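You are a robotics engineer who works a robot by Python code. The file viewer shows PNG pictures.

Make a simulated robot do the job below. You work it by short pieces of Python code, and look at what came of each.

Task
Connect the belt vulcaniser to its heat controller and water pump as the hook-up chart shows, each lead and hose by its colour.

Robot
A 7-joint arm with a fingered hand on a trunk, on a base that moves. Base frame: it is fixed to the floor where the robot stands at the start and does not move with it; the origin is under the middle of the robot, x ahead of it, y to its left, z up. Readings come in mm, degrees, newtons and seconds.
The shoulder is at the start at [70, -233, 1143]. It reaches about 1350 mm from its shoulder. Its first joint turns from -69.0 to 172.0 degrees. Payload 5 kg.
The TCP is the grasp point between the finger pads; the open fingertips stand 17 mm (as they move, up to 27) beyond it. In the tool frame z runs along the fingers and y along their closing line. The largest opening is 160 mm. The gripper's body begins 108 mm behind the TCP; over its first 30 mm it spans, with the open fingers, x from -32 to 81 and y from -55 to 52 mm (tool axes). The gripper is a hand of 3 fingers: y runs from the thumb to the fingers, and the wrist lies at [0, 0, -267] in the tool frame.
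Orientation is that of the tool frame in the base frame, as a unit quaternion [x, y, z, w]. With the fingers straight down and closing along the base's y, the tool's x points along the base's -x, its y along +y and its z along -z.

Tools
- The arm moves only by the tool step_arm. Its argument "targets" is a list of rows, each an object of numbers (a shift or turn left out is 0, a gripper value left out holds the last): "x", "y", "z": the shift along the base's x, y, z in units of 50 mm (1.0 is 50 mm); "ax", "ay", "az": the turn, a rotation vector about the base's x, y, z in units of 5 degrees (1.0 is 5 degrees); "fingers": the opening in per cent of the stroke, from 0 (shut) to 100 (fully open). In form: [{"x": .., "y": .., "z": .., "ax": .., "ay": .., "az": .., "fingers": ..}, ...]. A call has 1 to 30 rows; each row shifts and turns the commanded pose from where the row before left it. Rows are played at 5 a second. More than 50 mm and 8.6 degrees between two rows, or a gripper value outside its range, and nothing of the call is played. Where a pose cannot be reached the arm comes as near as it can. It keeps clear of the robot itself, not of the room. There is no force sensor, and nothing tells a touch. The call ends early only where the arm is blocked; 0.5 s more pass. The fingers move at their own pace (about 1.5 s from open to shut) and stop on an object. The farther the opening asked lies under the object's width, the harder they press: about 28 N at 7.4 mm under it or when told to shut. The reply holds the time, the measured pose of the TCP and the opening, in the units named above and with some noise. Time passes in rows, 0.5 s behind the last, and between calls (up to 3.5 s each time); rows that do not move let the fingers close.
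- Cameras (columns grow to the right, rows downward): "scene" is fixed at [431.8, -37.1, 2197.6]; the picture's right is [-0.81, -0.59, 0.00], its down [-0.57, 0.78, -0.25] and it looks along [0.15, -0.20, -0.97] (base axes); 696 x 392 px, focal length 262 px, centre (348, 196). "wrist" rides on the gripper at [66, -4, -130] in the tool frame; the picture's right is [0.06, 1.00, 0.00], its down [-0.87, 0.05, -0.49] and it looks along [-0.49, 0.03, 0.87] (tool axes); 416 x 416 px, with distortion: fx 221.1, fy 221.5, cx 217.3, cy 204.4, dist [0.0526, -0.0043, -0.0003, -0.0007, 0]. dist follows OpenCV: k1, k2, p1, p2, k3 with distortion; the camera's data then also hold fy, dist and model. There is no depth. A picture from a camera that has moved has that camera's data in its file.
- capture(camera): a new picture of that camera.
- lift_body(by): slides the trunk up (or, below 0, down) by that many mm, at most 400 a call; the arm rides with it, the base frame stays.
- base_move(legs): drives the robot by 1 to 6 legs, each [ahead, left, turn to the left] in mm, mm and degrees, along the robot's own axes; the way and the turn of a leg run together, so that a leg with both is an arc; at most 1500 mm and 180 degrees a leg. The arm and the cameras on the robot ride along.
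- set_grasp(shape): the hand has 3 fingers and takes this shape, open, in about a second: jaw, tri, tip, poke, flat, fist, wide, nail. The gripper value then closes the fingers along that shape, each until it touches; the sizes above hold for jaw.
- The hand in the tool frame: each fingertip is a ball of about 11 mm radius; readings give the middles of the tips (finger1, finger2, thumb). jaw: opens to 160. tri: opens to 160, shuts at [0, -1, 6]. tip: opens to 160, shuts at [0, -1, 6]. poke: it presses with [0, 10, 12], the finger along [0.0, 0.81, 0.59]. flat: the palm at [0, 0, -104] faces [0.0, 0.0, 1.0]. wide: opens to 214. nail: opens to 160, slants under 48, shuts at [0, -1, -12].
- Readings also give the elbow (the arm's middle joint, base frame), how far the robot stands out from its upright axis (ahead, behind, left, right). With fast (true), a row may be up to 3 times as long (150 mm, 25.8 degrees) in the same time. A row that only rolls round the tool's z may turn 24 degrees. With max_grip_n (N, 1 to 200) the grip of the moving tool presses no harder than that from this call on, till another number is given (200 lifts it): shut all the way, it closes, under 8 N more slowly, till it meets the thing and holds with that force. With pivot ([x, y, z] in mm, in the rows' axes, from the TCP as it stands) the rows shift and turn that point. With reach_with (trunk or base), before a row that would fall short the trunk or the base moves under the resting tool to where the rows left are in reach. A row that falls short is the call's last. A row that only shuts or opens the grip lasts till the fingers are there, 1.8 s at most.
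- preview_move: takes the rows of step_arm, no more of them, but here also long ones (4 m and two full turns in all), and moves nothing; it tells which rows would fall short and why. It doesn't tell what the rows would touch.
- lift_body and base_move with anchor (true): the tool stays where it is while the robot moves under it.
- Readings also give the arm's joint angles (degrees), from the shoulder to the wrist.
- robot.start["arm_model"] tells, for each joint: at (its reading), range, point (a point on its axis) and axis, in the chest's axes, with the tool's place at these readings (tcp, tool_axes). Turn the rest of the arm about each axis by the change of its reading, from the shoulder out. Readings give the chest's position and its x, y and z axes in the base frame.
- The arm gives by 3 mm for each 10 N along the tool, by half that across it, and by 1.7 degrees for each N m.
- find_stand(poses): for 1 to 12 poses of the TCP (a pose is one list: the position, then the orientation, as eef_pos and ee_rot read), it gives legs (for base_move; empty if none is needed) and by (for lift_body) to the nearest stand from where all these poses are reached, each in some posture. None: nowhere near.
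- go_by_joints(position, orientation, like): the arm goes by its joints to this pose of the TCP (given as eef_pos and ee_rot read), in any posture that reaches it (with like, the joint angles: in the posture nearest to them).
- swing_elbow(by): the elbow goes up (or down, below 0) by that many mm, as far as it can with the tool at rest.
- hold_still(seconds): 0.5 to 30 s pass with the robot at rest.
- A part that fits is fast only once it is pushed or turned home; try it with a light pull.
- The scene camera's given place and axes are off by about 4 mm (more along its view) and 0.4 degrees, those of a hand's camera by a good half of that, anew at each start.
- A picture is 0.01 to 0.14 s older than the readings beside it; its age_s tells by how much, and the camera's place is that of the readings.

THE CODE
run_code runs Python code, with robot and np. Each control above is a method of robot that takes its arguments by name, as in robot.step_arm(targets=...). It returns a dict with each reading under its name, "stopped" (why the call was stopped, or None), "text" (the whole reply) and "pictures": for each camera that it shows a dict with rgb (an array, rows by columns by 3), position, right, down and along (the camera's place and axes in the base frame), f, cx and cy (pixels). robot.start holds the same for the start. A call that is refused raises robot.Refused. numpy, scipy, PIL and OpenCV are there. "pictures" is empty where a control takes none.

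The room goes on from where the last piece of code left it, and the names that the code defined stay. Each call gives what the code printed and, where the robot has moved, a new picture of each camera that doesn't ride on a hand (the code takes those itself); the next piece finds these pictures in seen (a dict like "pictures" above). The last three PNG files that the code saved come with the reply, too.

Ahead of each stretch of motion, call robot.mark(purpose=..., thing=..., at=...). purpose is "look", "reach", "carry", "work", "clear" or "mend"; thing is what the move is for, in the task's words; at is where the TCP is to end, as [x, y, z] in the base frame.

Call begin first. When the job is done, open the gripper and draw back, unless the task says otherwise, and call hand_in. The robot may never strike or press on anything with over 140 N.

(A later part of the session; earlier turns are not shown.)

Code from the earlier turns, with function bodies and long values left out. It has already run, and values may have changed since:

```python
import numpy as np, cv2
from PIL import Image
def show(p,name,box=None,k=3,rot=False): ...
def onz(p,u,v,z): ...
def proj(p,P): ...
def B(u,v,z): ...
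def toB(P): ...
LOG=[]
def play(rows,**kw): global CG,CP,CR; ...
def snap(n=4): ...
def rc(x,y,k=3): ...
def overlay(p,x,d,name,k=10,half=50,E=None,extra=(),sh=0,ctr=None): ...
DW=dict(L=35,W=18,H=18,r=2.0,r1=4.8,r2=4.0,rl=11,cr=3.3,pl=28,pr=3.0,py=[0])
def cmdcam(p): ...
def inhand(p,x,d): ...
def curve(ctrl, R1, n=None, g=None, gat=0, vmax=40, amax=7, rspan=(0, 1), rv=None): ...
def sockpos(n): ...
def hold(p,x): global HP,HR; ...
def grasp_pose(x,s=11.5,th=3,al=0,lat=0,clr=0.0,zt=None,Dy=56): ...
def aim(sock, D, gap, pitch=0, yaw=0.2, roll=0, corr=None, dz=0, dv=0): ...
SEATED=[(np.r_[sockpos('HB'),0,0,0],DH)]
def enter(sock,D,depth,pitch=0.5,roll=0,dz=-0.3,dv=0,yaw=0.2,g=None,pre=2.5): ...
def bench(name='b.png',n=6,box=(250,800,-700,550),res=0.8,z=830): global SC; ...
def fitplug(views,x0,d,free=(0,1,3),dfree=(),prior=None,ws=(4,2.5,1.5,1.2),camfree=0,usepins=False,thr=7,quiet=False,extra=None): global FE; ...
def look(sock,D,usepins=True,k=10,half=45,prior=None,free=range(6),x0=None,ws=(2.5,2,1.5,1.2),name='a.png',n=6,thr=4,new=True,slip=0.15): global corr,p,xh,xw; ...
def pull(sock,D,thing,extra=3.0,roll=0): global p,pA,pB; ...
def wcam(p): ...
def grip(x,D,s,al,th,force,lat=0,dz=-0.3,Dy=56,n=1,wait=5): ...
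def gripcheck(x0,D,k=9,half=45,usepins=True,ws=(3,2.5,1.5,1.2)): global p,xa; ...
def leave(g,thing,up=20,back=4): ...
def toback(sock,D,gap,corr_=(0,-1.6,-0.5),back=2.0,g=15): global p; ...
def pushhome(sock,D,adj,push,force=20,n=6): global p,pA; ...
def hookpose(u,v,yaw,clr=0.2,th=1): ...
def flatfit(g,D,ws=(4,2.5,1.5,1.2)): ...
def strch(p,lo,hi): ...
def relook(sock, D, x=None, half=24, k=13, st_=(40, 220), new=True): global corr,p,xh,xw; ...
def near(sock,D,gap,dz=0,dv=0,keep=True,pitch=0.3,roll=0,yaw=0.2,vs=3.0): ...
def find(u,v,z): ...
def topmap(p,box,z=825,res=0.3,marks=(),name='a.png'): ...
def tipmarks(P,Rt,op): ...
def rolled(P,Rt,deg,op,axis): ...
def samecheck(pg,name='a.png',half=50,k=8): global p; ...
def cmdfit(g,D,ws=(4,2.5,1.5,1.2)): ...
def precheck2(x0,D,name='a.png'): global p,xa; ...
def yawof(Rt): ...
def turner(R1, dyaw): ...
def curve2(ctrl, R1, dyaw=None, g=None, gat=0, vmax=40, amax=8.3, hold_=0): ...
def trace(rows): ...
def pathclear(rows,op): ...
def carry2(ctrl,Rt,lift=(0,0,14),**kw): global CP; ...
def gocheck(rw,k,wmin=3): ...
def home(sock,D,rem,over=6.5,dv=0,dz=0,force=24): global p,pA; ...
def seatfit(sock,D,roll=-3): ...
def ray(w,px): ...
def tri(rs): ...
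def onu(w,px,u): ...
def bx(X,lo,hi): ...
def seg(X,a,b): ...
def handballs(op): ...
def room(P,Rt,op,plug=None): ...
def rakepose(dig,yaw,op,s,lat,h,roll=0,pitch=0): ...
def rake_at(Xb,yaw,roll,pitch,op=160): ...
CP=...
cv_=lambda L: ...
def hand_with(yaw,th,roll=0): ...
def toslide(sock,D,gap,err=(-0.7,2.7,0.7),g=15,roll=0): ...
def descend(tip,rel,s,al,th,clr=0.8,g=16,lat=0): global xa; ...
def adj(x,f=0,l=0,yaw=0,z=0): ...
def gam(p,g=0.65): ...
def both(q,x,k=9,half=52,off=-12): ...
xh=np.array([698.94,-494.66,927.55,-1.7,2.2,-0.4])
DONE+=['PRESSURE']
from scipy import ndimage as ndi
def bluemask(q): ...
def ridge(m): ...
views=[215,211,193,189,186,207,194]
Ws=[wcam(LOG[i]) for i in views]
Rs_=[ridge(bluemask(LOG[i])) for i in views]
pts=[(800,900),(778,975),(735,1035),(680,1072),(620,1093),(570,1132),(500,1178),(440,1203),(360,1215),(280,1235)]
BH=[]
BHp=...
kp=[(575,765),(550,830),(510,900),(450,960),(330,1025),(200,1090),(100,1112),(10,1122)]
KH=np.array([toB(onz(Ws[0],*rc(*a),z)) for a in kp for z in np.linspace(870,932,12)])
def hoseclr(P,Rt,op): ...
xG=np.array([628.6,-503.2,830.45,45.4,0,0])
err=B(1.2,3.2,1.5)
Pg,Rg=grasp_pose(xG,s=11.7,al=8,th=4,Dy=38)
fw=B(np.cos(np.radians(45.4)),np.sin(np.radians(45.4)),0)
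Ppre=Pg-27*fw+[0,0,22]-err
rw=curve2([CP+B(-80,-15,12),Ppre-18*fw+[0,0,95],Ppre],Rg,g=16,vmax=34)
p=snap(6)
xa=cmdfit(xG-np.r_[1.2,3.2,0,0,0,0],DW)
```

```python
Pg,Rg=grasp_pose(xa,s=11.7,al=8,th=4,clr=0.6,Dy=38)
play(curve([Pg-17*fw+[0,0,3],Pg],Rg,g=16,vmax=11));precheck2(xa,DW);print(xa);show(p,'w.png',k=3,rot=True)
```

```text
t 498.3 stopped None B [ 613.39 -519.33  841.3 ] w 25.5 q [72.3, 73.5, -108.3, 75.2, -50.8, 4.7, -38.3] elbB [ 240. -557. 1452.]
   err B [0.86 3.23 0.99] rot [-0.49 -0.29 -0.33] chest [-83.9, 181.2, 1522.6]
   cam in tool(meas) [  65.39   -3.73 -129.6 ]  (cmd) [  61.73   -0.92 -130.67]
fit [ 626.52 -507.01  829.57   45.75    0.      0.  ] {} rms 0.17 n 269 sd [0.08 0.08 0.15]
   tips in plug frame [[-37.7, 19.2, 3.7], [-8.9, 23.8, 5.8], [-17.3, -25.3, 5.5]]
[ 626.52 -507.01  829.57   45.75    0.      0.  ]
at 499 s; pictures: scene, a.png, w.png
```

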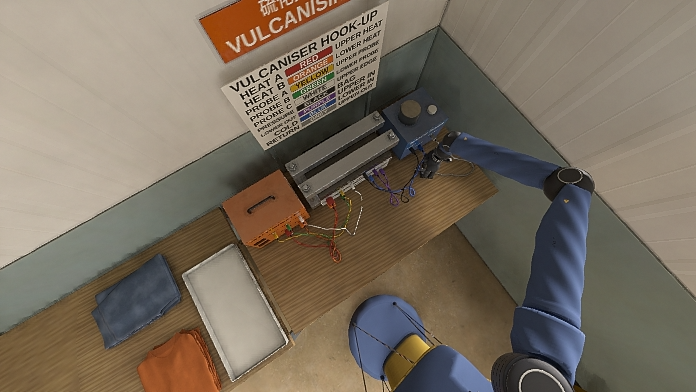

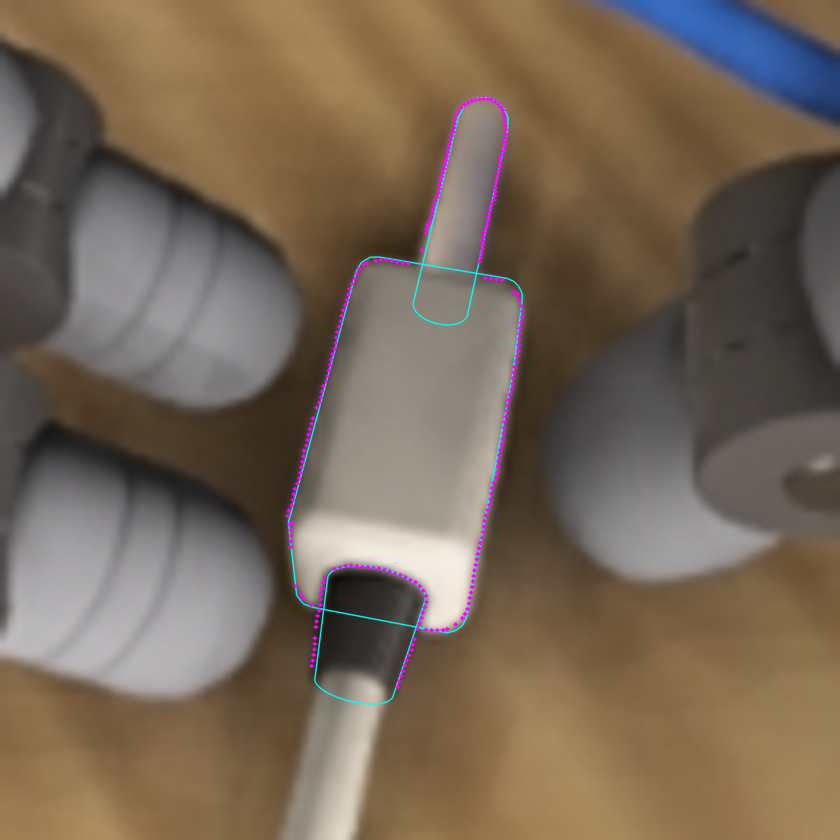

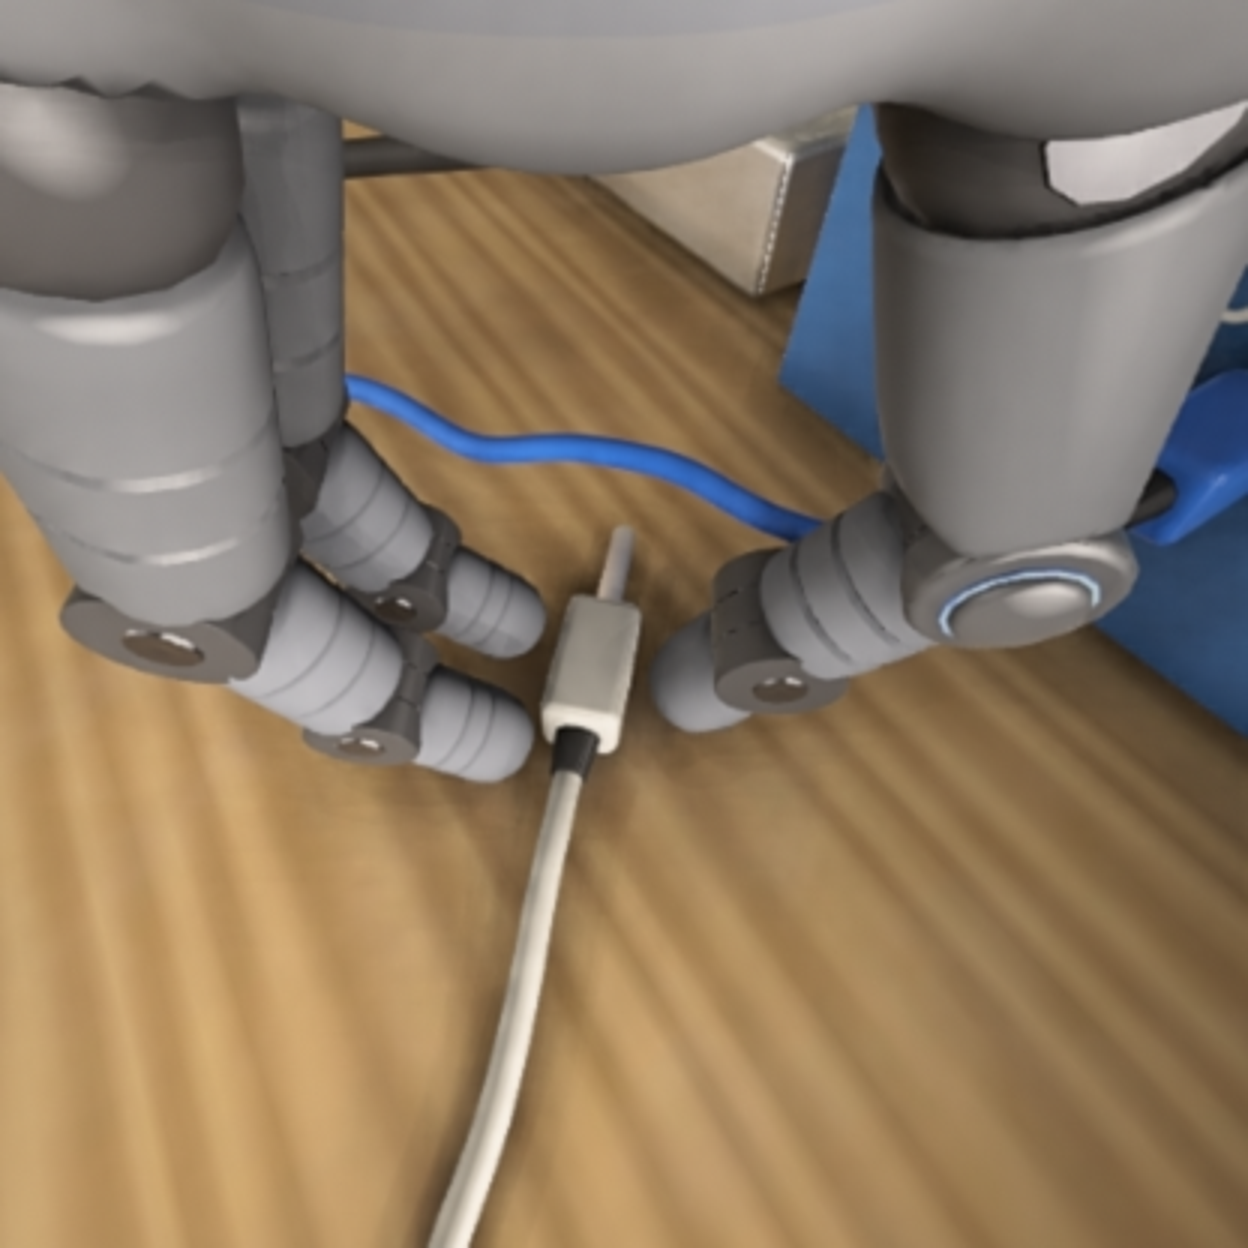

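```python
grip(xa,DW,s=11.5,al=8,th=4,force=18,dz=-2.5,Dy=38)
gripcheck(xa,DW);pg=p;print(xa)
```

```text
adjust [-2.23 -2.59 -2.5 ] 0.3
t 500.6 stopped None B [ 613.2  -521.64  839.5 ] w 11.4 q [72.1, 73.5, -108.4, 74.9, -50.6, 5.1, -39.0] elbB [ 241. -554. 1453.]
   err B [2.9  3.51 1.69] rot [-0.32 -0.17 -0.19] chest [-83.3, 180.2, 1522.8]
[[15.4, 15.1, 5.9], [-14.4, 16.0, 6.8], [0.0, -17.1, 4.3]]
   cam in tool(meas) [  67.29   -3.03 -129.52]  (cmd) [  62.29   -2.36 -131.09]
fit [ 627.41 -507.32  829.27   45.21    0.02   -1.96] {} rms 0.14 n 184 sd [0.14 0.17 0.35 0.19 0.5  1.03]
   tips in plug frame [[-41.7, 12.2, 1.9], [-12.4, 17.4, 3.2], [-21.9, -17.5, 3.8]]
[ 627.41 -507.32  829.27   45.21    0.02   -1.96]
at 501 s; pictures: scene, a.png
```

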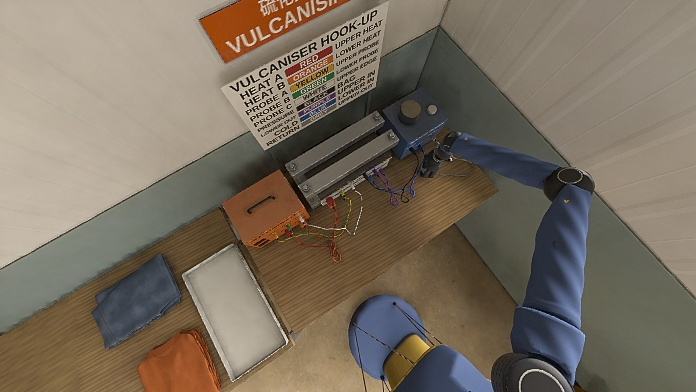

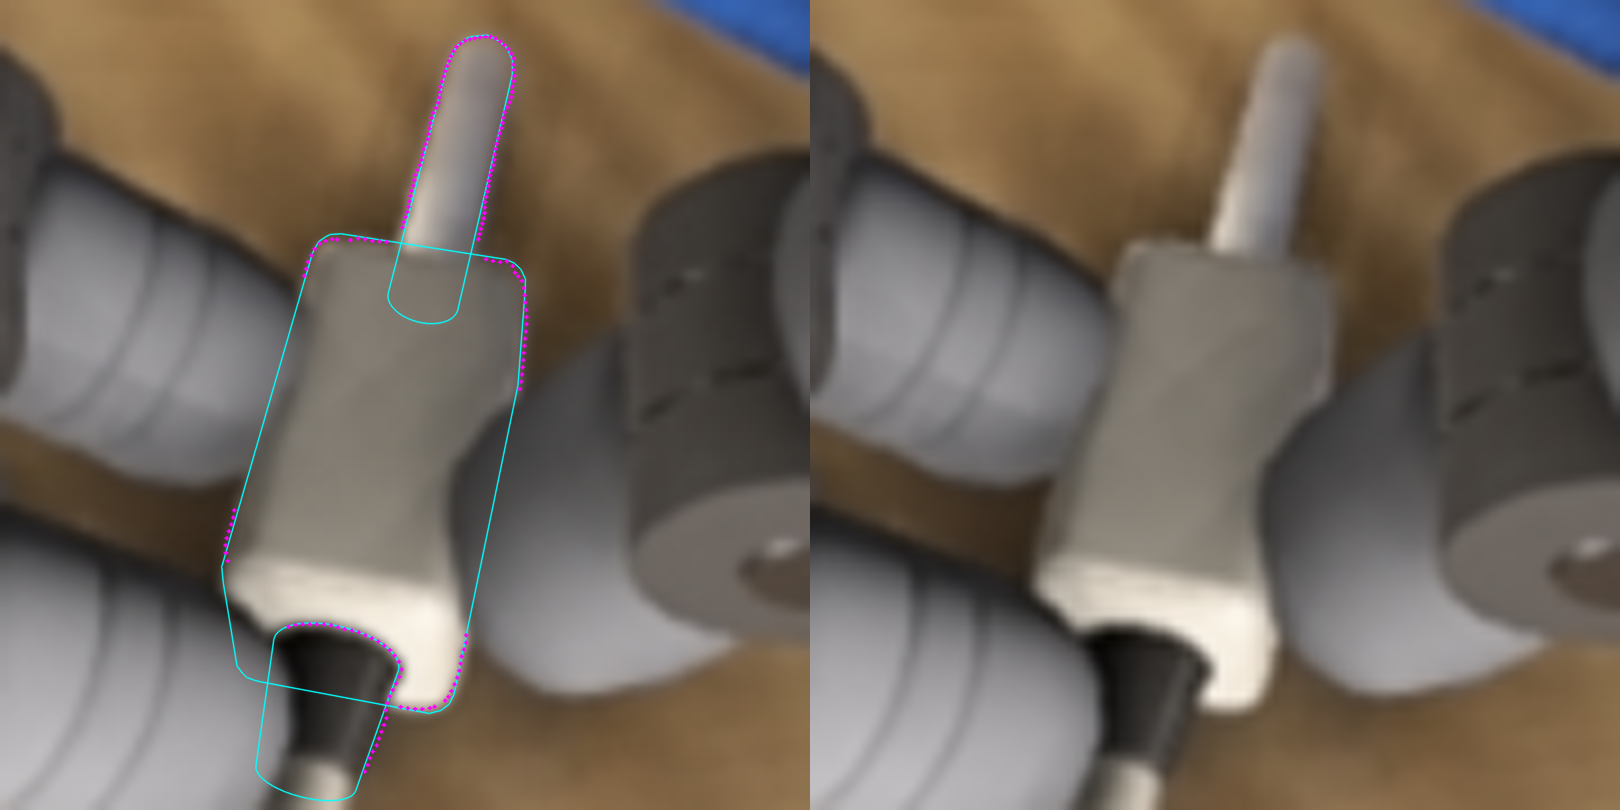

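```python
print(sockpos('UOUT'),sockpos('UIN'))
P1,R1=aim('UOUT',DW,9,pitch=xa[4],roll=xa[5],corr=np.array([0.8,3,1.2,0,0,0]),dz=0.4);print(toB(P1),yawof(R1))
KHp=np.array([toB(onz(Ws[0],*rc(*a),z)) for a,z in zip(kp,(929,926,921,915,906,897,892,888))])
def plugclr(P,Rt):
    X=toB(P+np.array([Rt@(HP+HR@[s,0,0]) for s in np.arange(-45,31,3.0)]));rs=np.where(np.arange(-45,31,3.0)>0,3.5,12)
    return [round(float(min((seg(X,H[i],H[i+1])-3-rs).min() for i in range(len(H)-1))),1) for H in (BHp,KHp)]
lift=toB(-16*fw)+[0,0,12]
c0=CP+B(*lift)
rw=carry2([c0-62*fw+[0,0,10],c0-75*fw+[0,0,150],B(540,-400,1000),P1+B(-120,-8,12),P1+B(-45,0,0),P1],R1,lift=lift,vmax=32,hold_=3);print(len(rw))
for a,b in trace(rw): print(toB(a).round(0),round(yawof(b)),hoseclr(a+err,b,12),plugclr(a+err,b),room(a+err,b,12))
print(robot.preview_move(targets=rw)['text'][:200])
```

```text
[ 738.51 -316.24  951.95] [ 738.33 -251.3   952.  ]
[ 674.01 -319.86  959.67] 8.75664046422654
19
[ 607. -529.  842.] 54 (-5.3, 44.3) [27.5, 74.0] {'platen': 193.1, 'beam': 169.8, 'rod': 187.4, 'pump': 76.0, 'seated': 33.4, 'hoseA': 179.3, 'bench': 3.2}
[ 603. -533.  846.] 54 (-0.1, 49.5) [23.5, 71.1] {'platen': 198.4, 'beam': 174.2, 'rod': 192.7, 'pump': 79.7, 'seated': 38.6, 'hoseA': 184.6, 'bench': 7.2}
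[ 599. -537.  850.] 54 (5.5, 54.8) [20.0, 68.6] {'platen': 203.7, 'beam': 178.7, 'rod': 198.0, 'pump': 83.5, 'seated': 44.0, 'hoseA': 190.0, 'bench': 11.2}
[ 590. -546.  855.] 54 (18.4, 67.3) [20.3, 68.9] {'platen': 216.4, 'beam': 190.7, 'rod': 210.9, 'pump': 92.6, 'seated': 55.4, 'hoseA': 200.8, 'bench': 16.0}
[ 580. -554.  867.] 54 (32.6, 80.5) [10.9, 65.6] {'platen': 229.4, 'beam': 202.4, 'rod': 224.1, 'pump': 102.9, 'seated': 68.1, 'hoseA': 212.5, 'bench': 28.3}
[ 570. -557.  886.] 54 (40.9, 87.3) [4.8, 58.6] {'platen': 238.1, 'beam': 209.8, 'rod': 232.8, 'pump': 112.6, 'seated': 77.0, 'hoseA': 221.0, 'bench': 47.9}
[ 562. -550.  910.] 52 (49.6, 84.7) [22.7, 50.4] {'platen': 238.7, 'beam': 211.8, 'rod': 235.3, 'pump': 121.7, 'seated': 93.6, 'hoseA': 222.5, 'bench': 71.0}
[ 557. -534.  932.] 47 (59.8, 73.9) [43.3, 44.4] {'platen': 230.4, 'beam': 207.6, 'rod': 231.1, 'pump': 129.8, 'seated': 114.8, 'hoseA': 215.5, 'bench': 92.9}
[ 554. -510.  949.] 43 (70.1, 61.5) [59.0, 43.9] {'platen': 216.6, 'beam': 198.2, 'rod': 221.5, 'pump': 135.4, 'seated': 114.7, 'hoseA': 201.5, 'bench': 110.9}
[ 554. -482.  963.] 39 (78.0, 51.3) [72.3, 49.2] {'platen': 200.2, 'beam': 186.5, 'rod': 209.1, 'pump': 139.4, 'seated': 116.1, 'hoseA': 183.8, 'bench': 124.1}
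[ 556. -451.  971.] 35 (86.5, 43.6) [84.0, 58.4] {'platen': 183.1, 'beam': 174.7, 'rod': 195.9, 'pump': 141.2, 'seated': 120.0, 'hoseA': 164.2, 'bench': 132.5}
[ 561. -420.  975.] 31 (93.1, 38.8) [91.5, 61.2] {'platen': 166.8, 'beam': 163.8, 'rod': 182.9, 'pump': 140.0, 'seated': 126.1, 'hoseA': 143.9, 'bench': 136.7}
[ 570. -390.  976.] 27 (97.9, 31.6) [95.4, 64.6] {'platen': 151.5, 'beam': 153.6, 'rod': 170.1, 'pump': 135.4, 'seated': 133.3, 'hoseA': 123.8, 'bench': 137.3}
[ 583. -364.  974.] 23 (104.2, 35.4) [100.6, 66.2] {'platen': 134.2, 'beam': 142.3, 'rod': 156.7, 'pump': 130.0, 'seated': 121.0, 'hoseA': 104.5, 'bench': 135.0}
[ 600. -343.  969.] 19 (113.2, 47.2) [109.3, 68.5] {'platen': 113.6, 'beam': 126.4, 'rod': 141.5, 'pump': 123.0, 'seated': 93.5, 'hoseA': 86.3, 'bench': 130.7}
[ 621. -329.  965.] 15 (124.2, 60.5) [119.7, 72.3] {'platen': 93.2, 'beam': 107.4, 'rod': 124.4, 'pump': 113.5, 'seated': 67.0, 'hoseA': 71.6, 'bench': 126.3}
[ 642. -323.  962.] 11 (135.5, 72.7) [130.2, 79.3] {'platen': 72.5, 'beam': 88.6, 'rod': 107.3, 'pump': 102.9, 'seated': 44.7, 'hoseA': 63.0, 'bench': 123.1}
[ 660. -320.  960.] 9 (145.9, 83.0) [139.8, 87.3] {'platen': 53.7, 'beam': 71.8, 'rod': 91.5, 'pump': 92.6, 'seated': 30.4, 'hoseA': 57.3, 'bench': 121.5}
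[ 674. -320.  960.] 9 (154.5, 92.2) [147.4, 94.4] {'platen': 39.9, 'beam': 58.1, 'rod': 78.5, 'pump': 84.0, 'seated': 22.0, 'hoseA': 54.3, 'bench': 121.1}
every row is in reach
fingertips at the last pose, as now bent (base frame): [[509.0, -518.0, 954.0], [538.0, -523.0, 955.0], [516.0, -553.0, 957.0]]
at 501 s; pictures: scene
```

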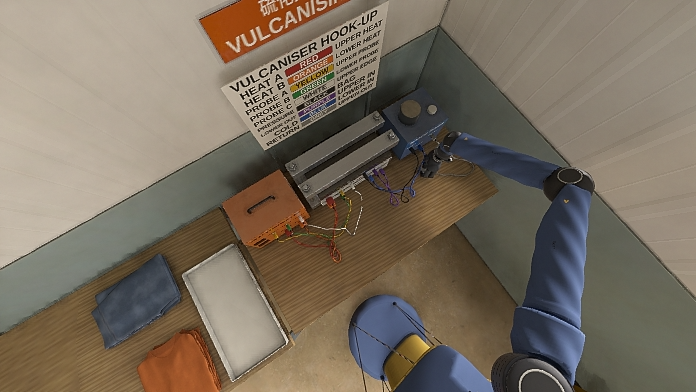

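```python
rw=carry2([c0-76*fw+[0,0,6],c0-82*fw+[0,0,140],B(555,-410,1000),P1+B(-115,-8,12),P1+B(-45,0,0),P1],R1,lift=lift,vmax=30,hold_=3);print(len(rw))
print([min(plugclr(a+err,b)) for a,b in trace(rw)])
robot.mark(purpose='carry',thing='grey hose plug to UPPER OUT',at=P1.tolist())
if gocheck(rw,3): look('UOUT',DW,k=9,half=50)
show(p,'w.png',k=3,rot=True)
```

```text
21
[27.5, 23.5, 20.0, 21.8, 18.2, 10.7, 15.3, 29.4, 45.5, 43.3, 45.7, 53.2, 56.6, 60.7, 63.9, 65.6, 68.5, 73.7, 80.8, 88.0, 94.4]
t 501.7 stopped None B [ 601.37 -531.6   849.8 ] w 11.3 q [74.3, 75.3, -110.5, 76.5, -50.6, 5.1, -39.3] elbB [ 226. -563. 1463.]
   err B [ 2.3   4.95 -0.01] rot [-0.32 -0.17 -0.08] chest [-83.5, 179.9, 1522.8]
[[15.4, 15.1, 5.9], [-14.4, 16.0, 6.8], [0.0, -17.1, 4.3]]
t 505.8 stopped None B [ 675.43 -316.26  960.5 ] w 11.3 q [79.9, 67.0, -100.7, 90.2, -66.7, -6.7, 24.6] elbB [ 298. -515. 1475.]
   err B [1.42 3.59 0.83] rot [-0.16 -0.06 -0.12] chest [-82.0, 181.9, 1524.2]
[[15.4, 15.1, 5.9], [-14.4, 16.0, 6.8], [0.0, -17.1, 4.3]]
   cam in tool(meas) [  68.04   -3.44 -128.62]  (cmd) [  66.12    0.41 -129.31]
fit [ 698.86 -319.15  950.57    0.92    0.36   -2.39] {} rms 0.22 n 141 sd [0.19 0.08 0.32 0.21 0.75 0.85]
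   tips in plug frame [[-41.7, 12.4, 2.8], [-12.3, 17.3, 4.0], [-22.2, -17.5, 4.4]]
   moved in hand [ 0.15  0.2  -0.56  0.72  0.34 -0.42] tip [ 0.14  0.58 -0.39]
plane [737.63  -2.62] chi 0.36
   holes seen ['UOUT'] [ 0.41 -0.21  0.48 -0.04 -0.12 -0.01]
   world plug [ 700.36 -315.41  951.18    0.89    0.49   -2.52] tip-sock [-8.1   1.29 -0.46] face-sock [-38.1    0.82  -0.72]
at 507 s; pictures: scene, a.png, w.png
```

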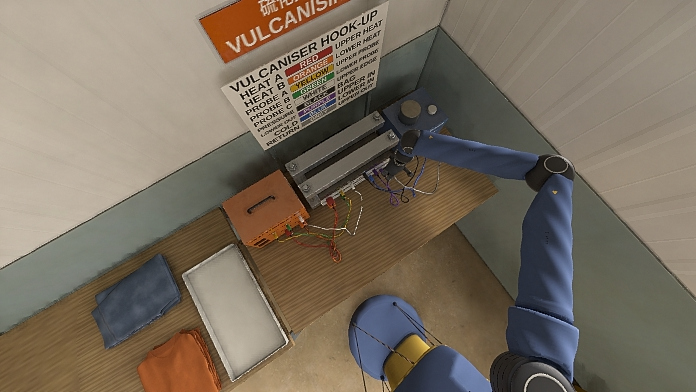

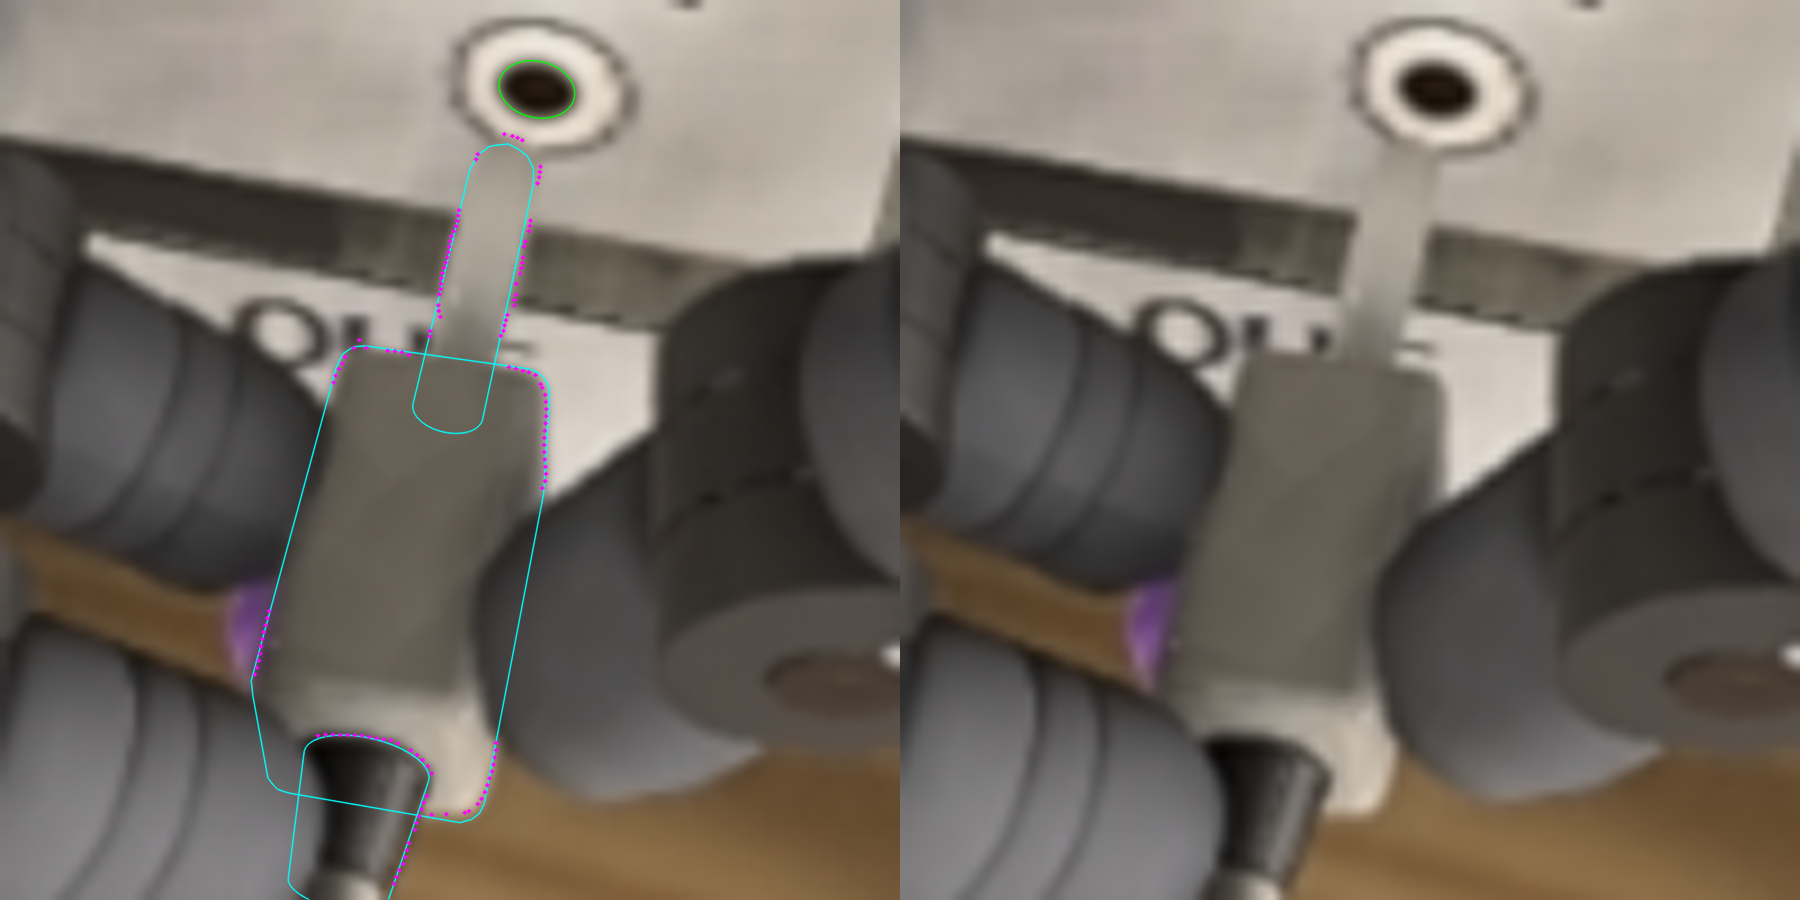

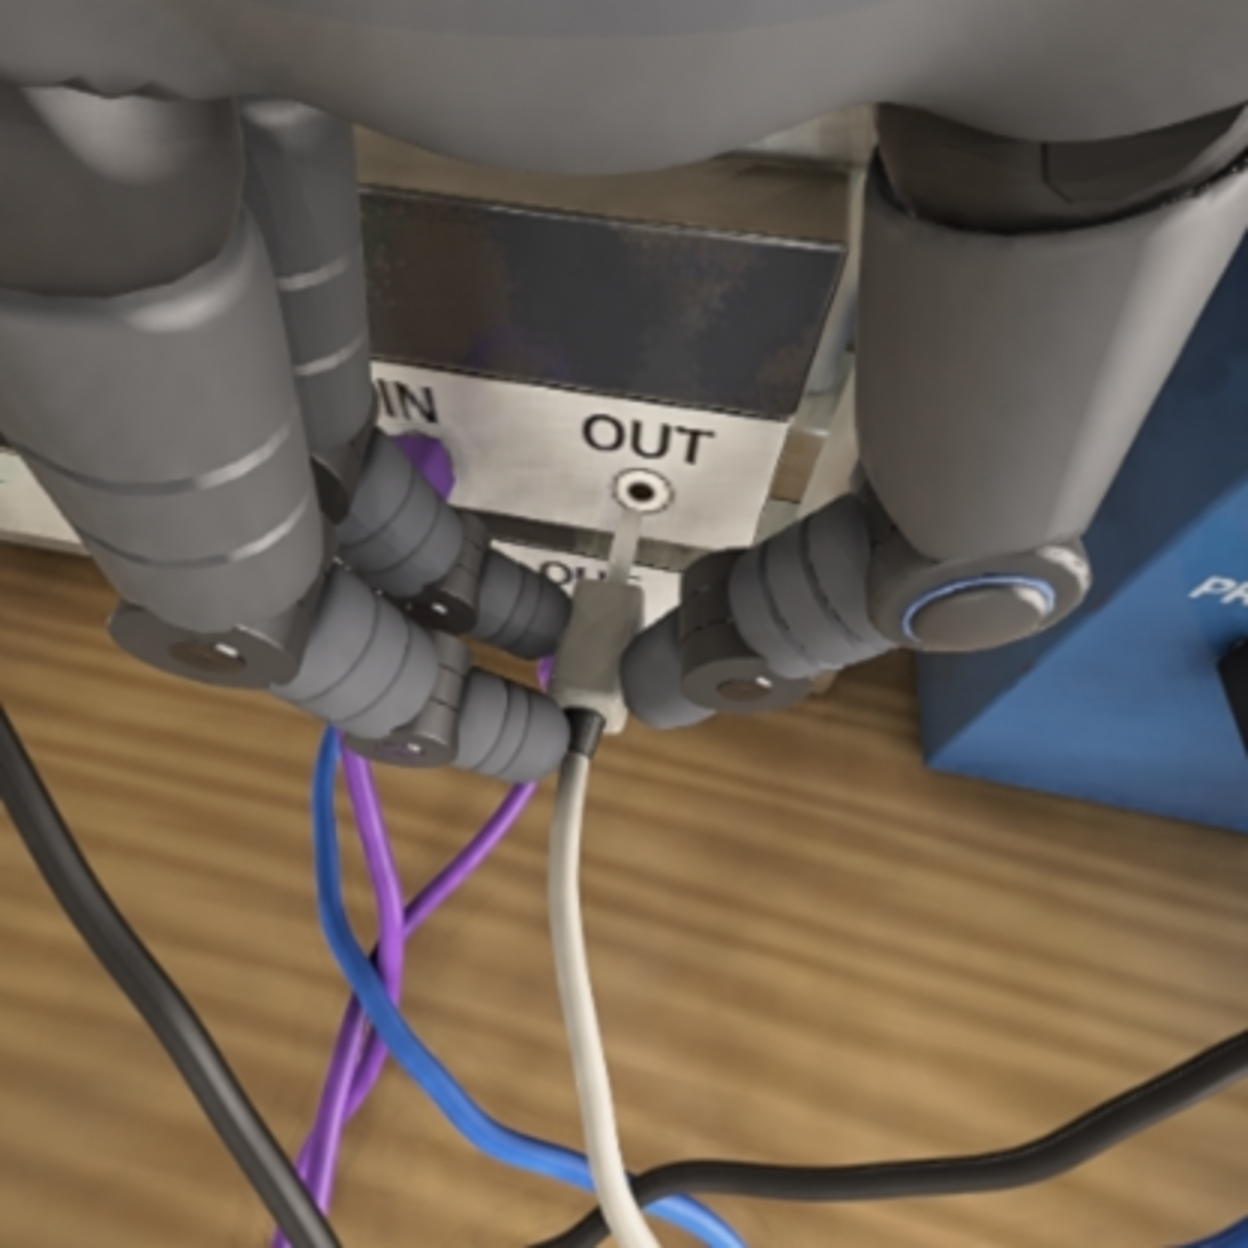

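```python
robot.mark(purpose='work',thing='grey hose plug into UPPER OUT',at=(CP+B(38,-1,0)).tolist())
enter('UOUT',DW,6,pitch=0.5,roll=xh[5],dz=-0.1,yaw=0.2,pre=2.5,dv=0.2)
relook('UOUT',DW,half=30,k=14,st_=(20,240))
```

```text
t 508.2 stopped None B [ 689.66 -316.85  961.4 ] w 11.1 q [79.9, 65.7, -100.3, 87.8, -67.0, -6.0, 24.3] elbB [ 309. -509. 1472.]
   err B [1.59 3.42 1.43] rot [-0.06  0.22  0.02] chest [-82.1, 181.7, 1524.2]
[[15.4, 15.1, 5.9], [-14.4, 16.0, 6.8], [0.0, -17.1, 4.3]]
   cam in tool(meas) [  67.95   -3.99 -128.85]  (cmd) [  65.3    -0.81 -130.43]
   holes [] corr [1.18 3.12 0.68] tip-sock [ 5.68 -0.42 -0.13] [ 0.18  0.32 -2.45]
at 508 s; pictures: scene, a.png
```

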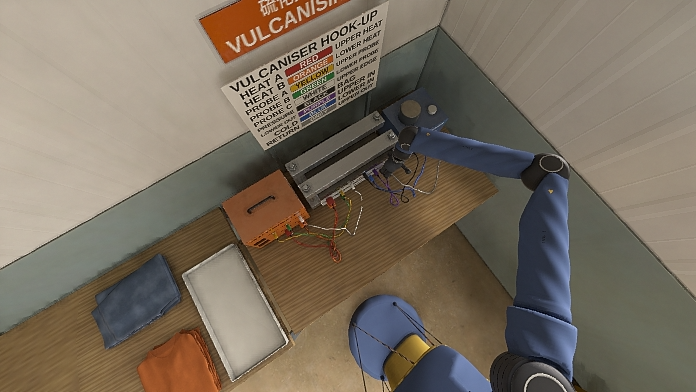

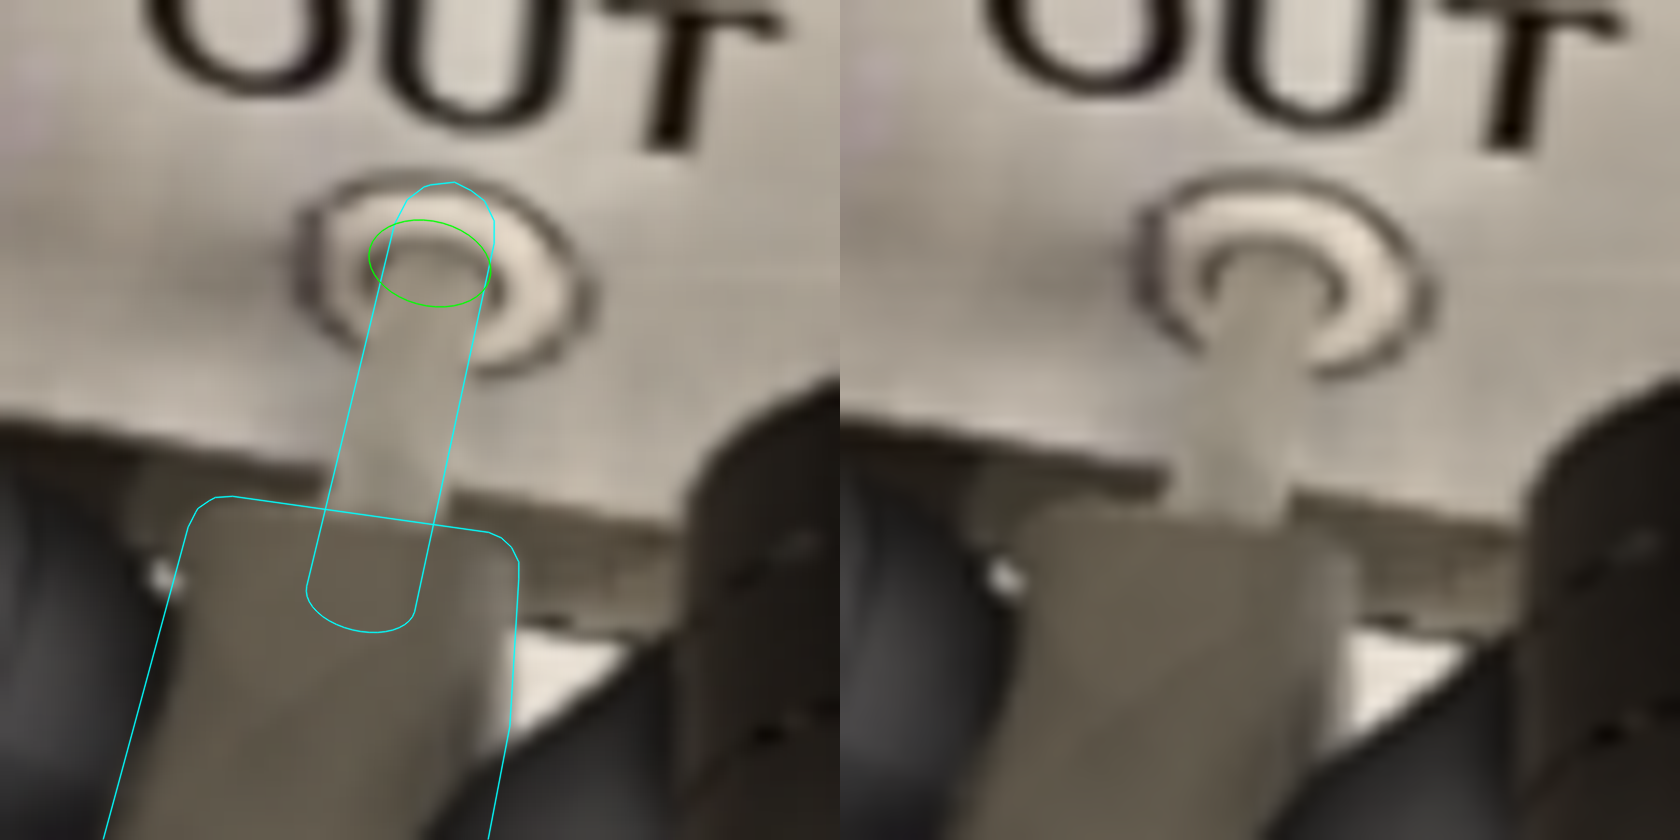

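```python
home('UOUT',DW,30-5.7,dv=0,dz=-0.5,over=7)
seatfit('UOUT',DW,roll=-2)
```

```text
t 510.7 stopped None B [ 715.55 -318.25  961.3 ] w 10.9 q [81.5, 62.9, -102.1, 82.9, -67.3, -3.8, 22.7] elbB [ 332. -490. 1473.]
   err B [-3.83  2.02  1.83] rot [-0.31  0.74  0.01] chest [-86.1, 182.6, 1522.0]
[[15.4, 15.1, 5.9], [-15.2, 16.9, 6.8], [0.2, -15.9, 4.7]]
   cam in tool(meas) [  68.83   -3.46 -131.27]  (cmd) [  70.4    -0.51 -134.31]
   deflect -3.2091401142169684 []
fit [ 738.82 -315.79  951.92    2.95    0.08   -5.13] {} rms 0.24 n 87 sd [0.3  0.21 0.29 0.46 1.02 1.67]
   face-sock [0.36 0.44 0.02] [ 2.95  0.08 -5.13] (-0.9, 99)
at 511 s; pictures: scene, a.png
```

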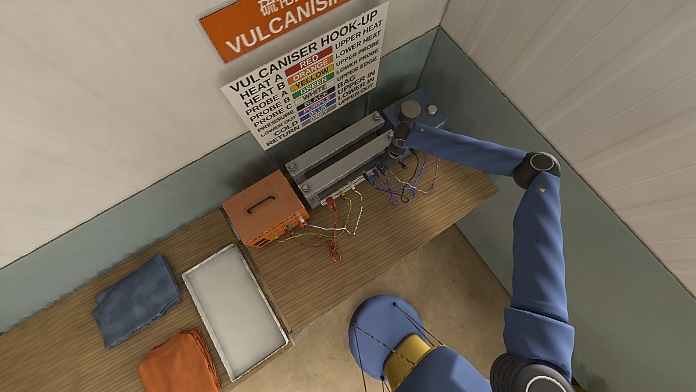

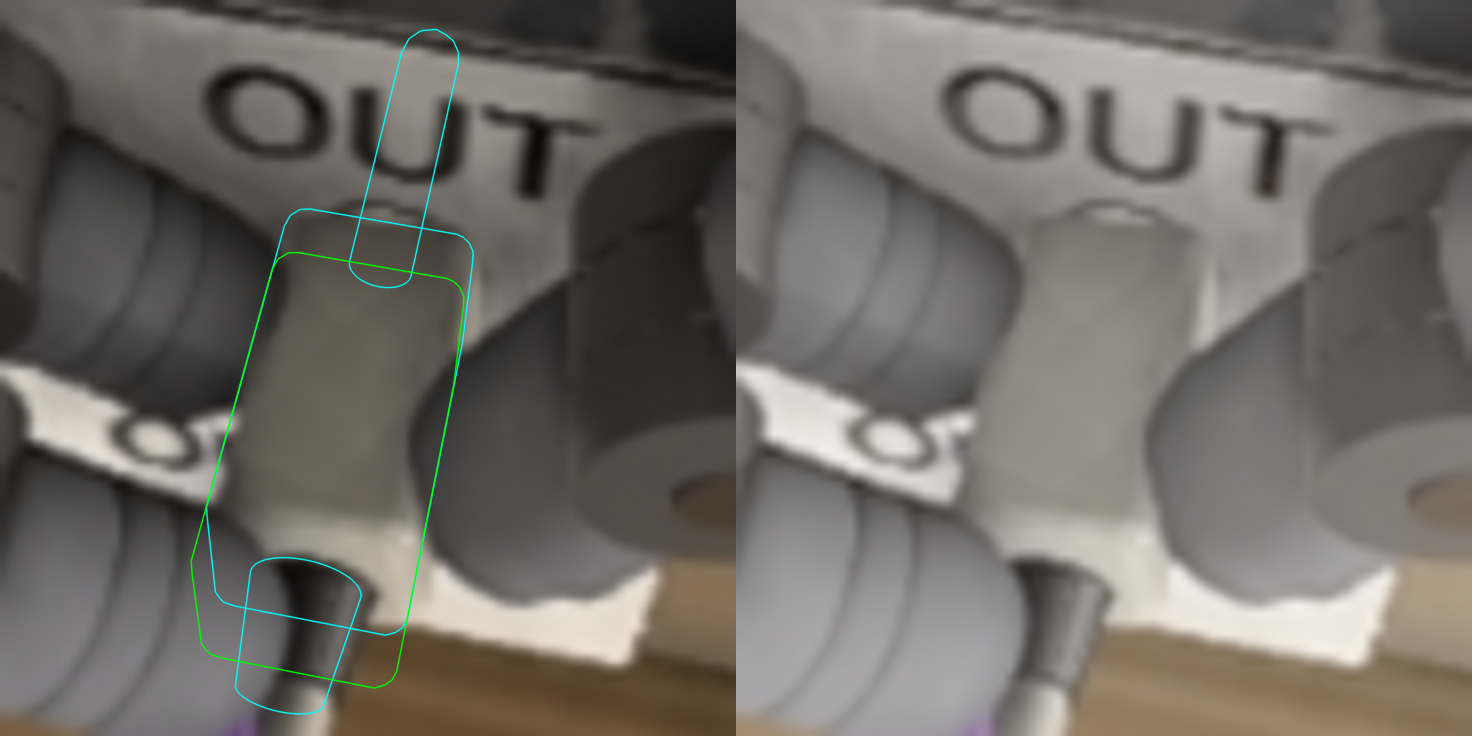

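```python
pull('UOUT',DW,'grey hose plug in UPPER OUT (light pull)',extra=6.5,roll=-2)
seatfit('UOUT',DW,roll=-2)
```

```text
t 511.6 stopped None B [ 712.28 -317.24  961.2 ] w 10.9 q [81.4, 63.6, -101.8, 84.0, -67.0, -4.4, 23.2] elbB [ 331. -495. 1472.]
   err B [2.61 3.03 1.73] rot [-0.42  0.24 -0.11] chest [-83.3, 181.1, 1522.6]
   cam in tool(meas) [  66.47   -4.4  -130.64]  (cmd) [  62.66   -0.82 -132.55]
   panel moved 0.69 plug moved 0.58 plug toward panel -0.11
   deflection now 3.3
fit [ 737.12 -315.9   951.9     1.74   -0.34   -7.73] {} rms 0.23 n 80 sd [0.34 0.25 0.29 0.5  1.03 1.98]
   face-sock [-1.34  0.33 -0.  ] [ 1.74 -0.34 -7.73] (2.2, 99)
at 512 s; pictures: scene, a.png
```

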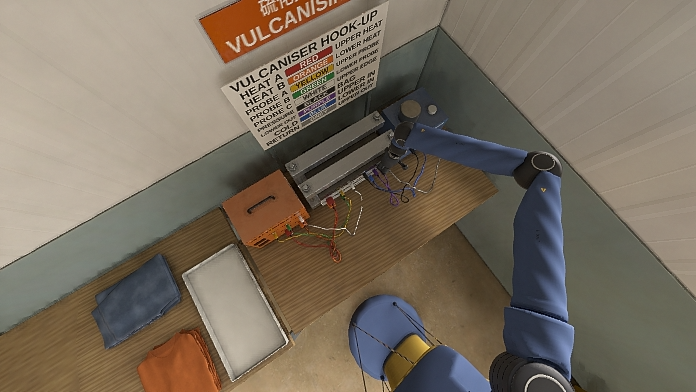

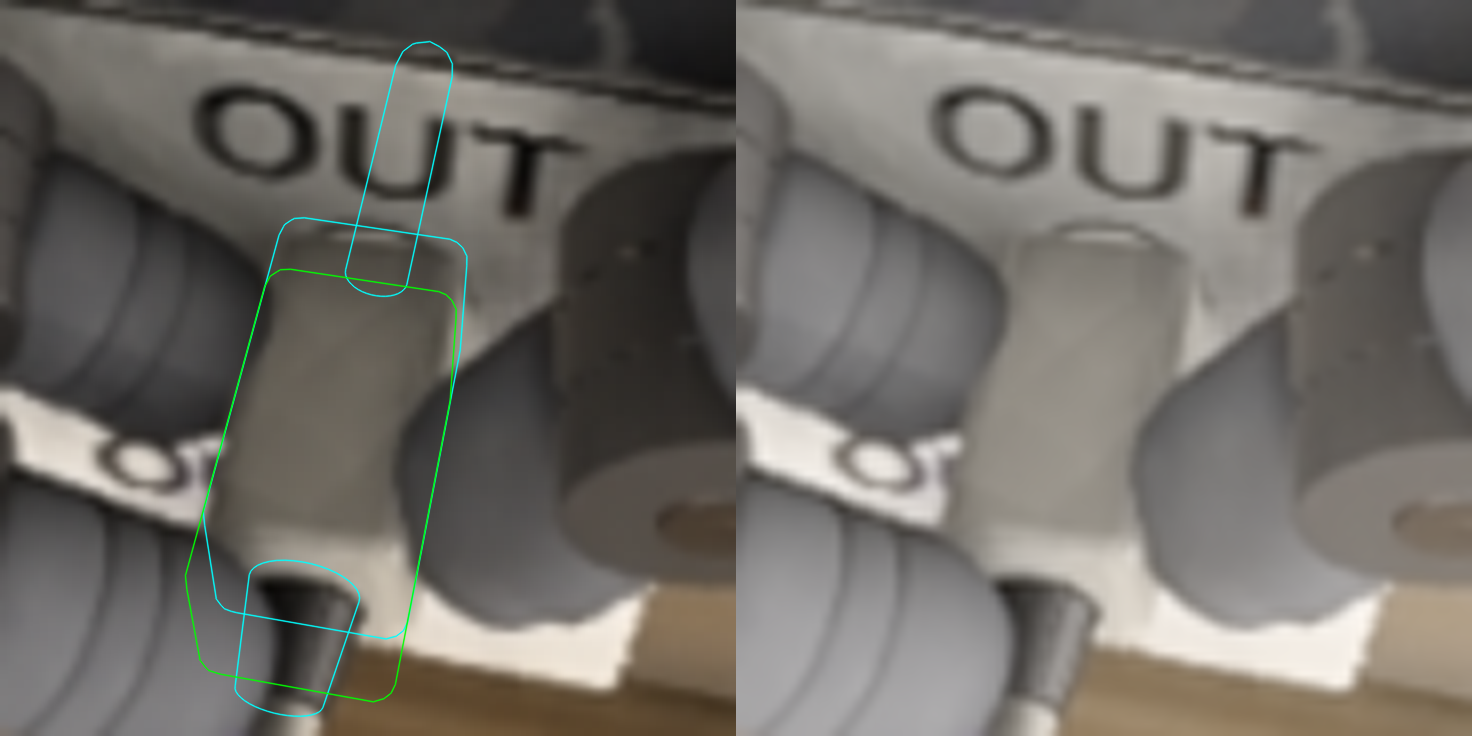

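```python
DONE+=['UOUT'];SEATED.append((np.r_[sockpos('UOUT'),0,0,0],DW))
leave(15,'grey hose plug in UPPER OUT',up=28,back=10)
p=snap(8);show(p,'w.png',k=3,rot=True);pv2=p
bench('b.png',8,(350,850,-800,550),0.7)
print({n:sockpos(n).round(0).tolist() for n in DONE})
```

```text
t 513.5 stopped None B [ 700.05 -316.32  988.5 ] w 22.7 q [82.8, 65.5, -100.8, 87.5, -69.2, -5.0, 24.4] elbB [ 315. -507. 1483.]
   err B [0.39 3.95 1.03] rot [-0.22 -0.06 -0.1 ] chest [-83.2, 180.9, 1522.6]
   cam in tool(meas) [  65.28   -5.14 -129.37]  (cmd) [  64.34   -0.68 -130.36]
{'HB1': [737.0, 203.0, 870.0], 'HB2': [737.0, 184.0, 870.0], 'LH1': [738.0, 28.0, 889.0], 'LH2': [738.0, 9.0, 889.0], 'LPROBE': [738.0, -52.0, 890.0], 'HA1': [737.0, 283.0, 870.0], 'HA2': [737.0, 264.0, 870.0], 'PA': [737.0, 329.0, 940.0], 'UPROBE': [738.0, -51.0, 952.0], 'PB': [737.0, 257.0, 940.0], 'UH1': [738.0, 28.0, 952.0], 'UH2': [738.0, 9.0, 952.0], 'EDGE': [738.0, -111.0, 952.0], 'PC': [737.0, 185.0, 940.0], 'LOUT': [738.0, -301.0, 890.0], 'LIN': [738.0, -232.0, 890.0], 'UIN': [738.0, -251.0, 952.0], 'COLD': [739.0, -562.0, 879.0], 'RETURN': [739.0, -632.0, 929.0], 'BAG': [738.0, -186.0, 996.0], 'PRESSURE': [739.0, -491.0, 929.0], 'UOUT': [738.0, -316.0, 952.0]}
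at 514 s; pictures: scene, w.png, b.png
```

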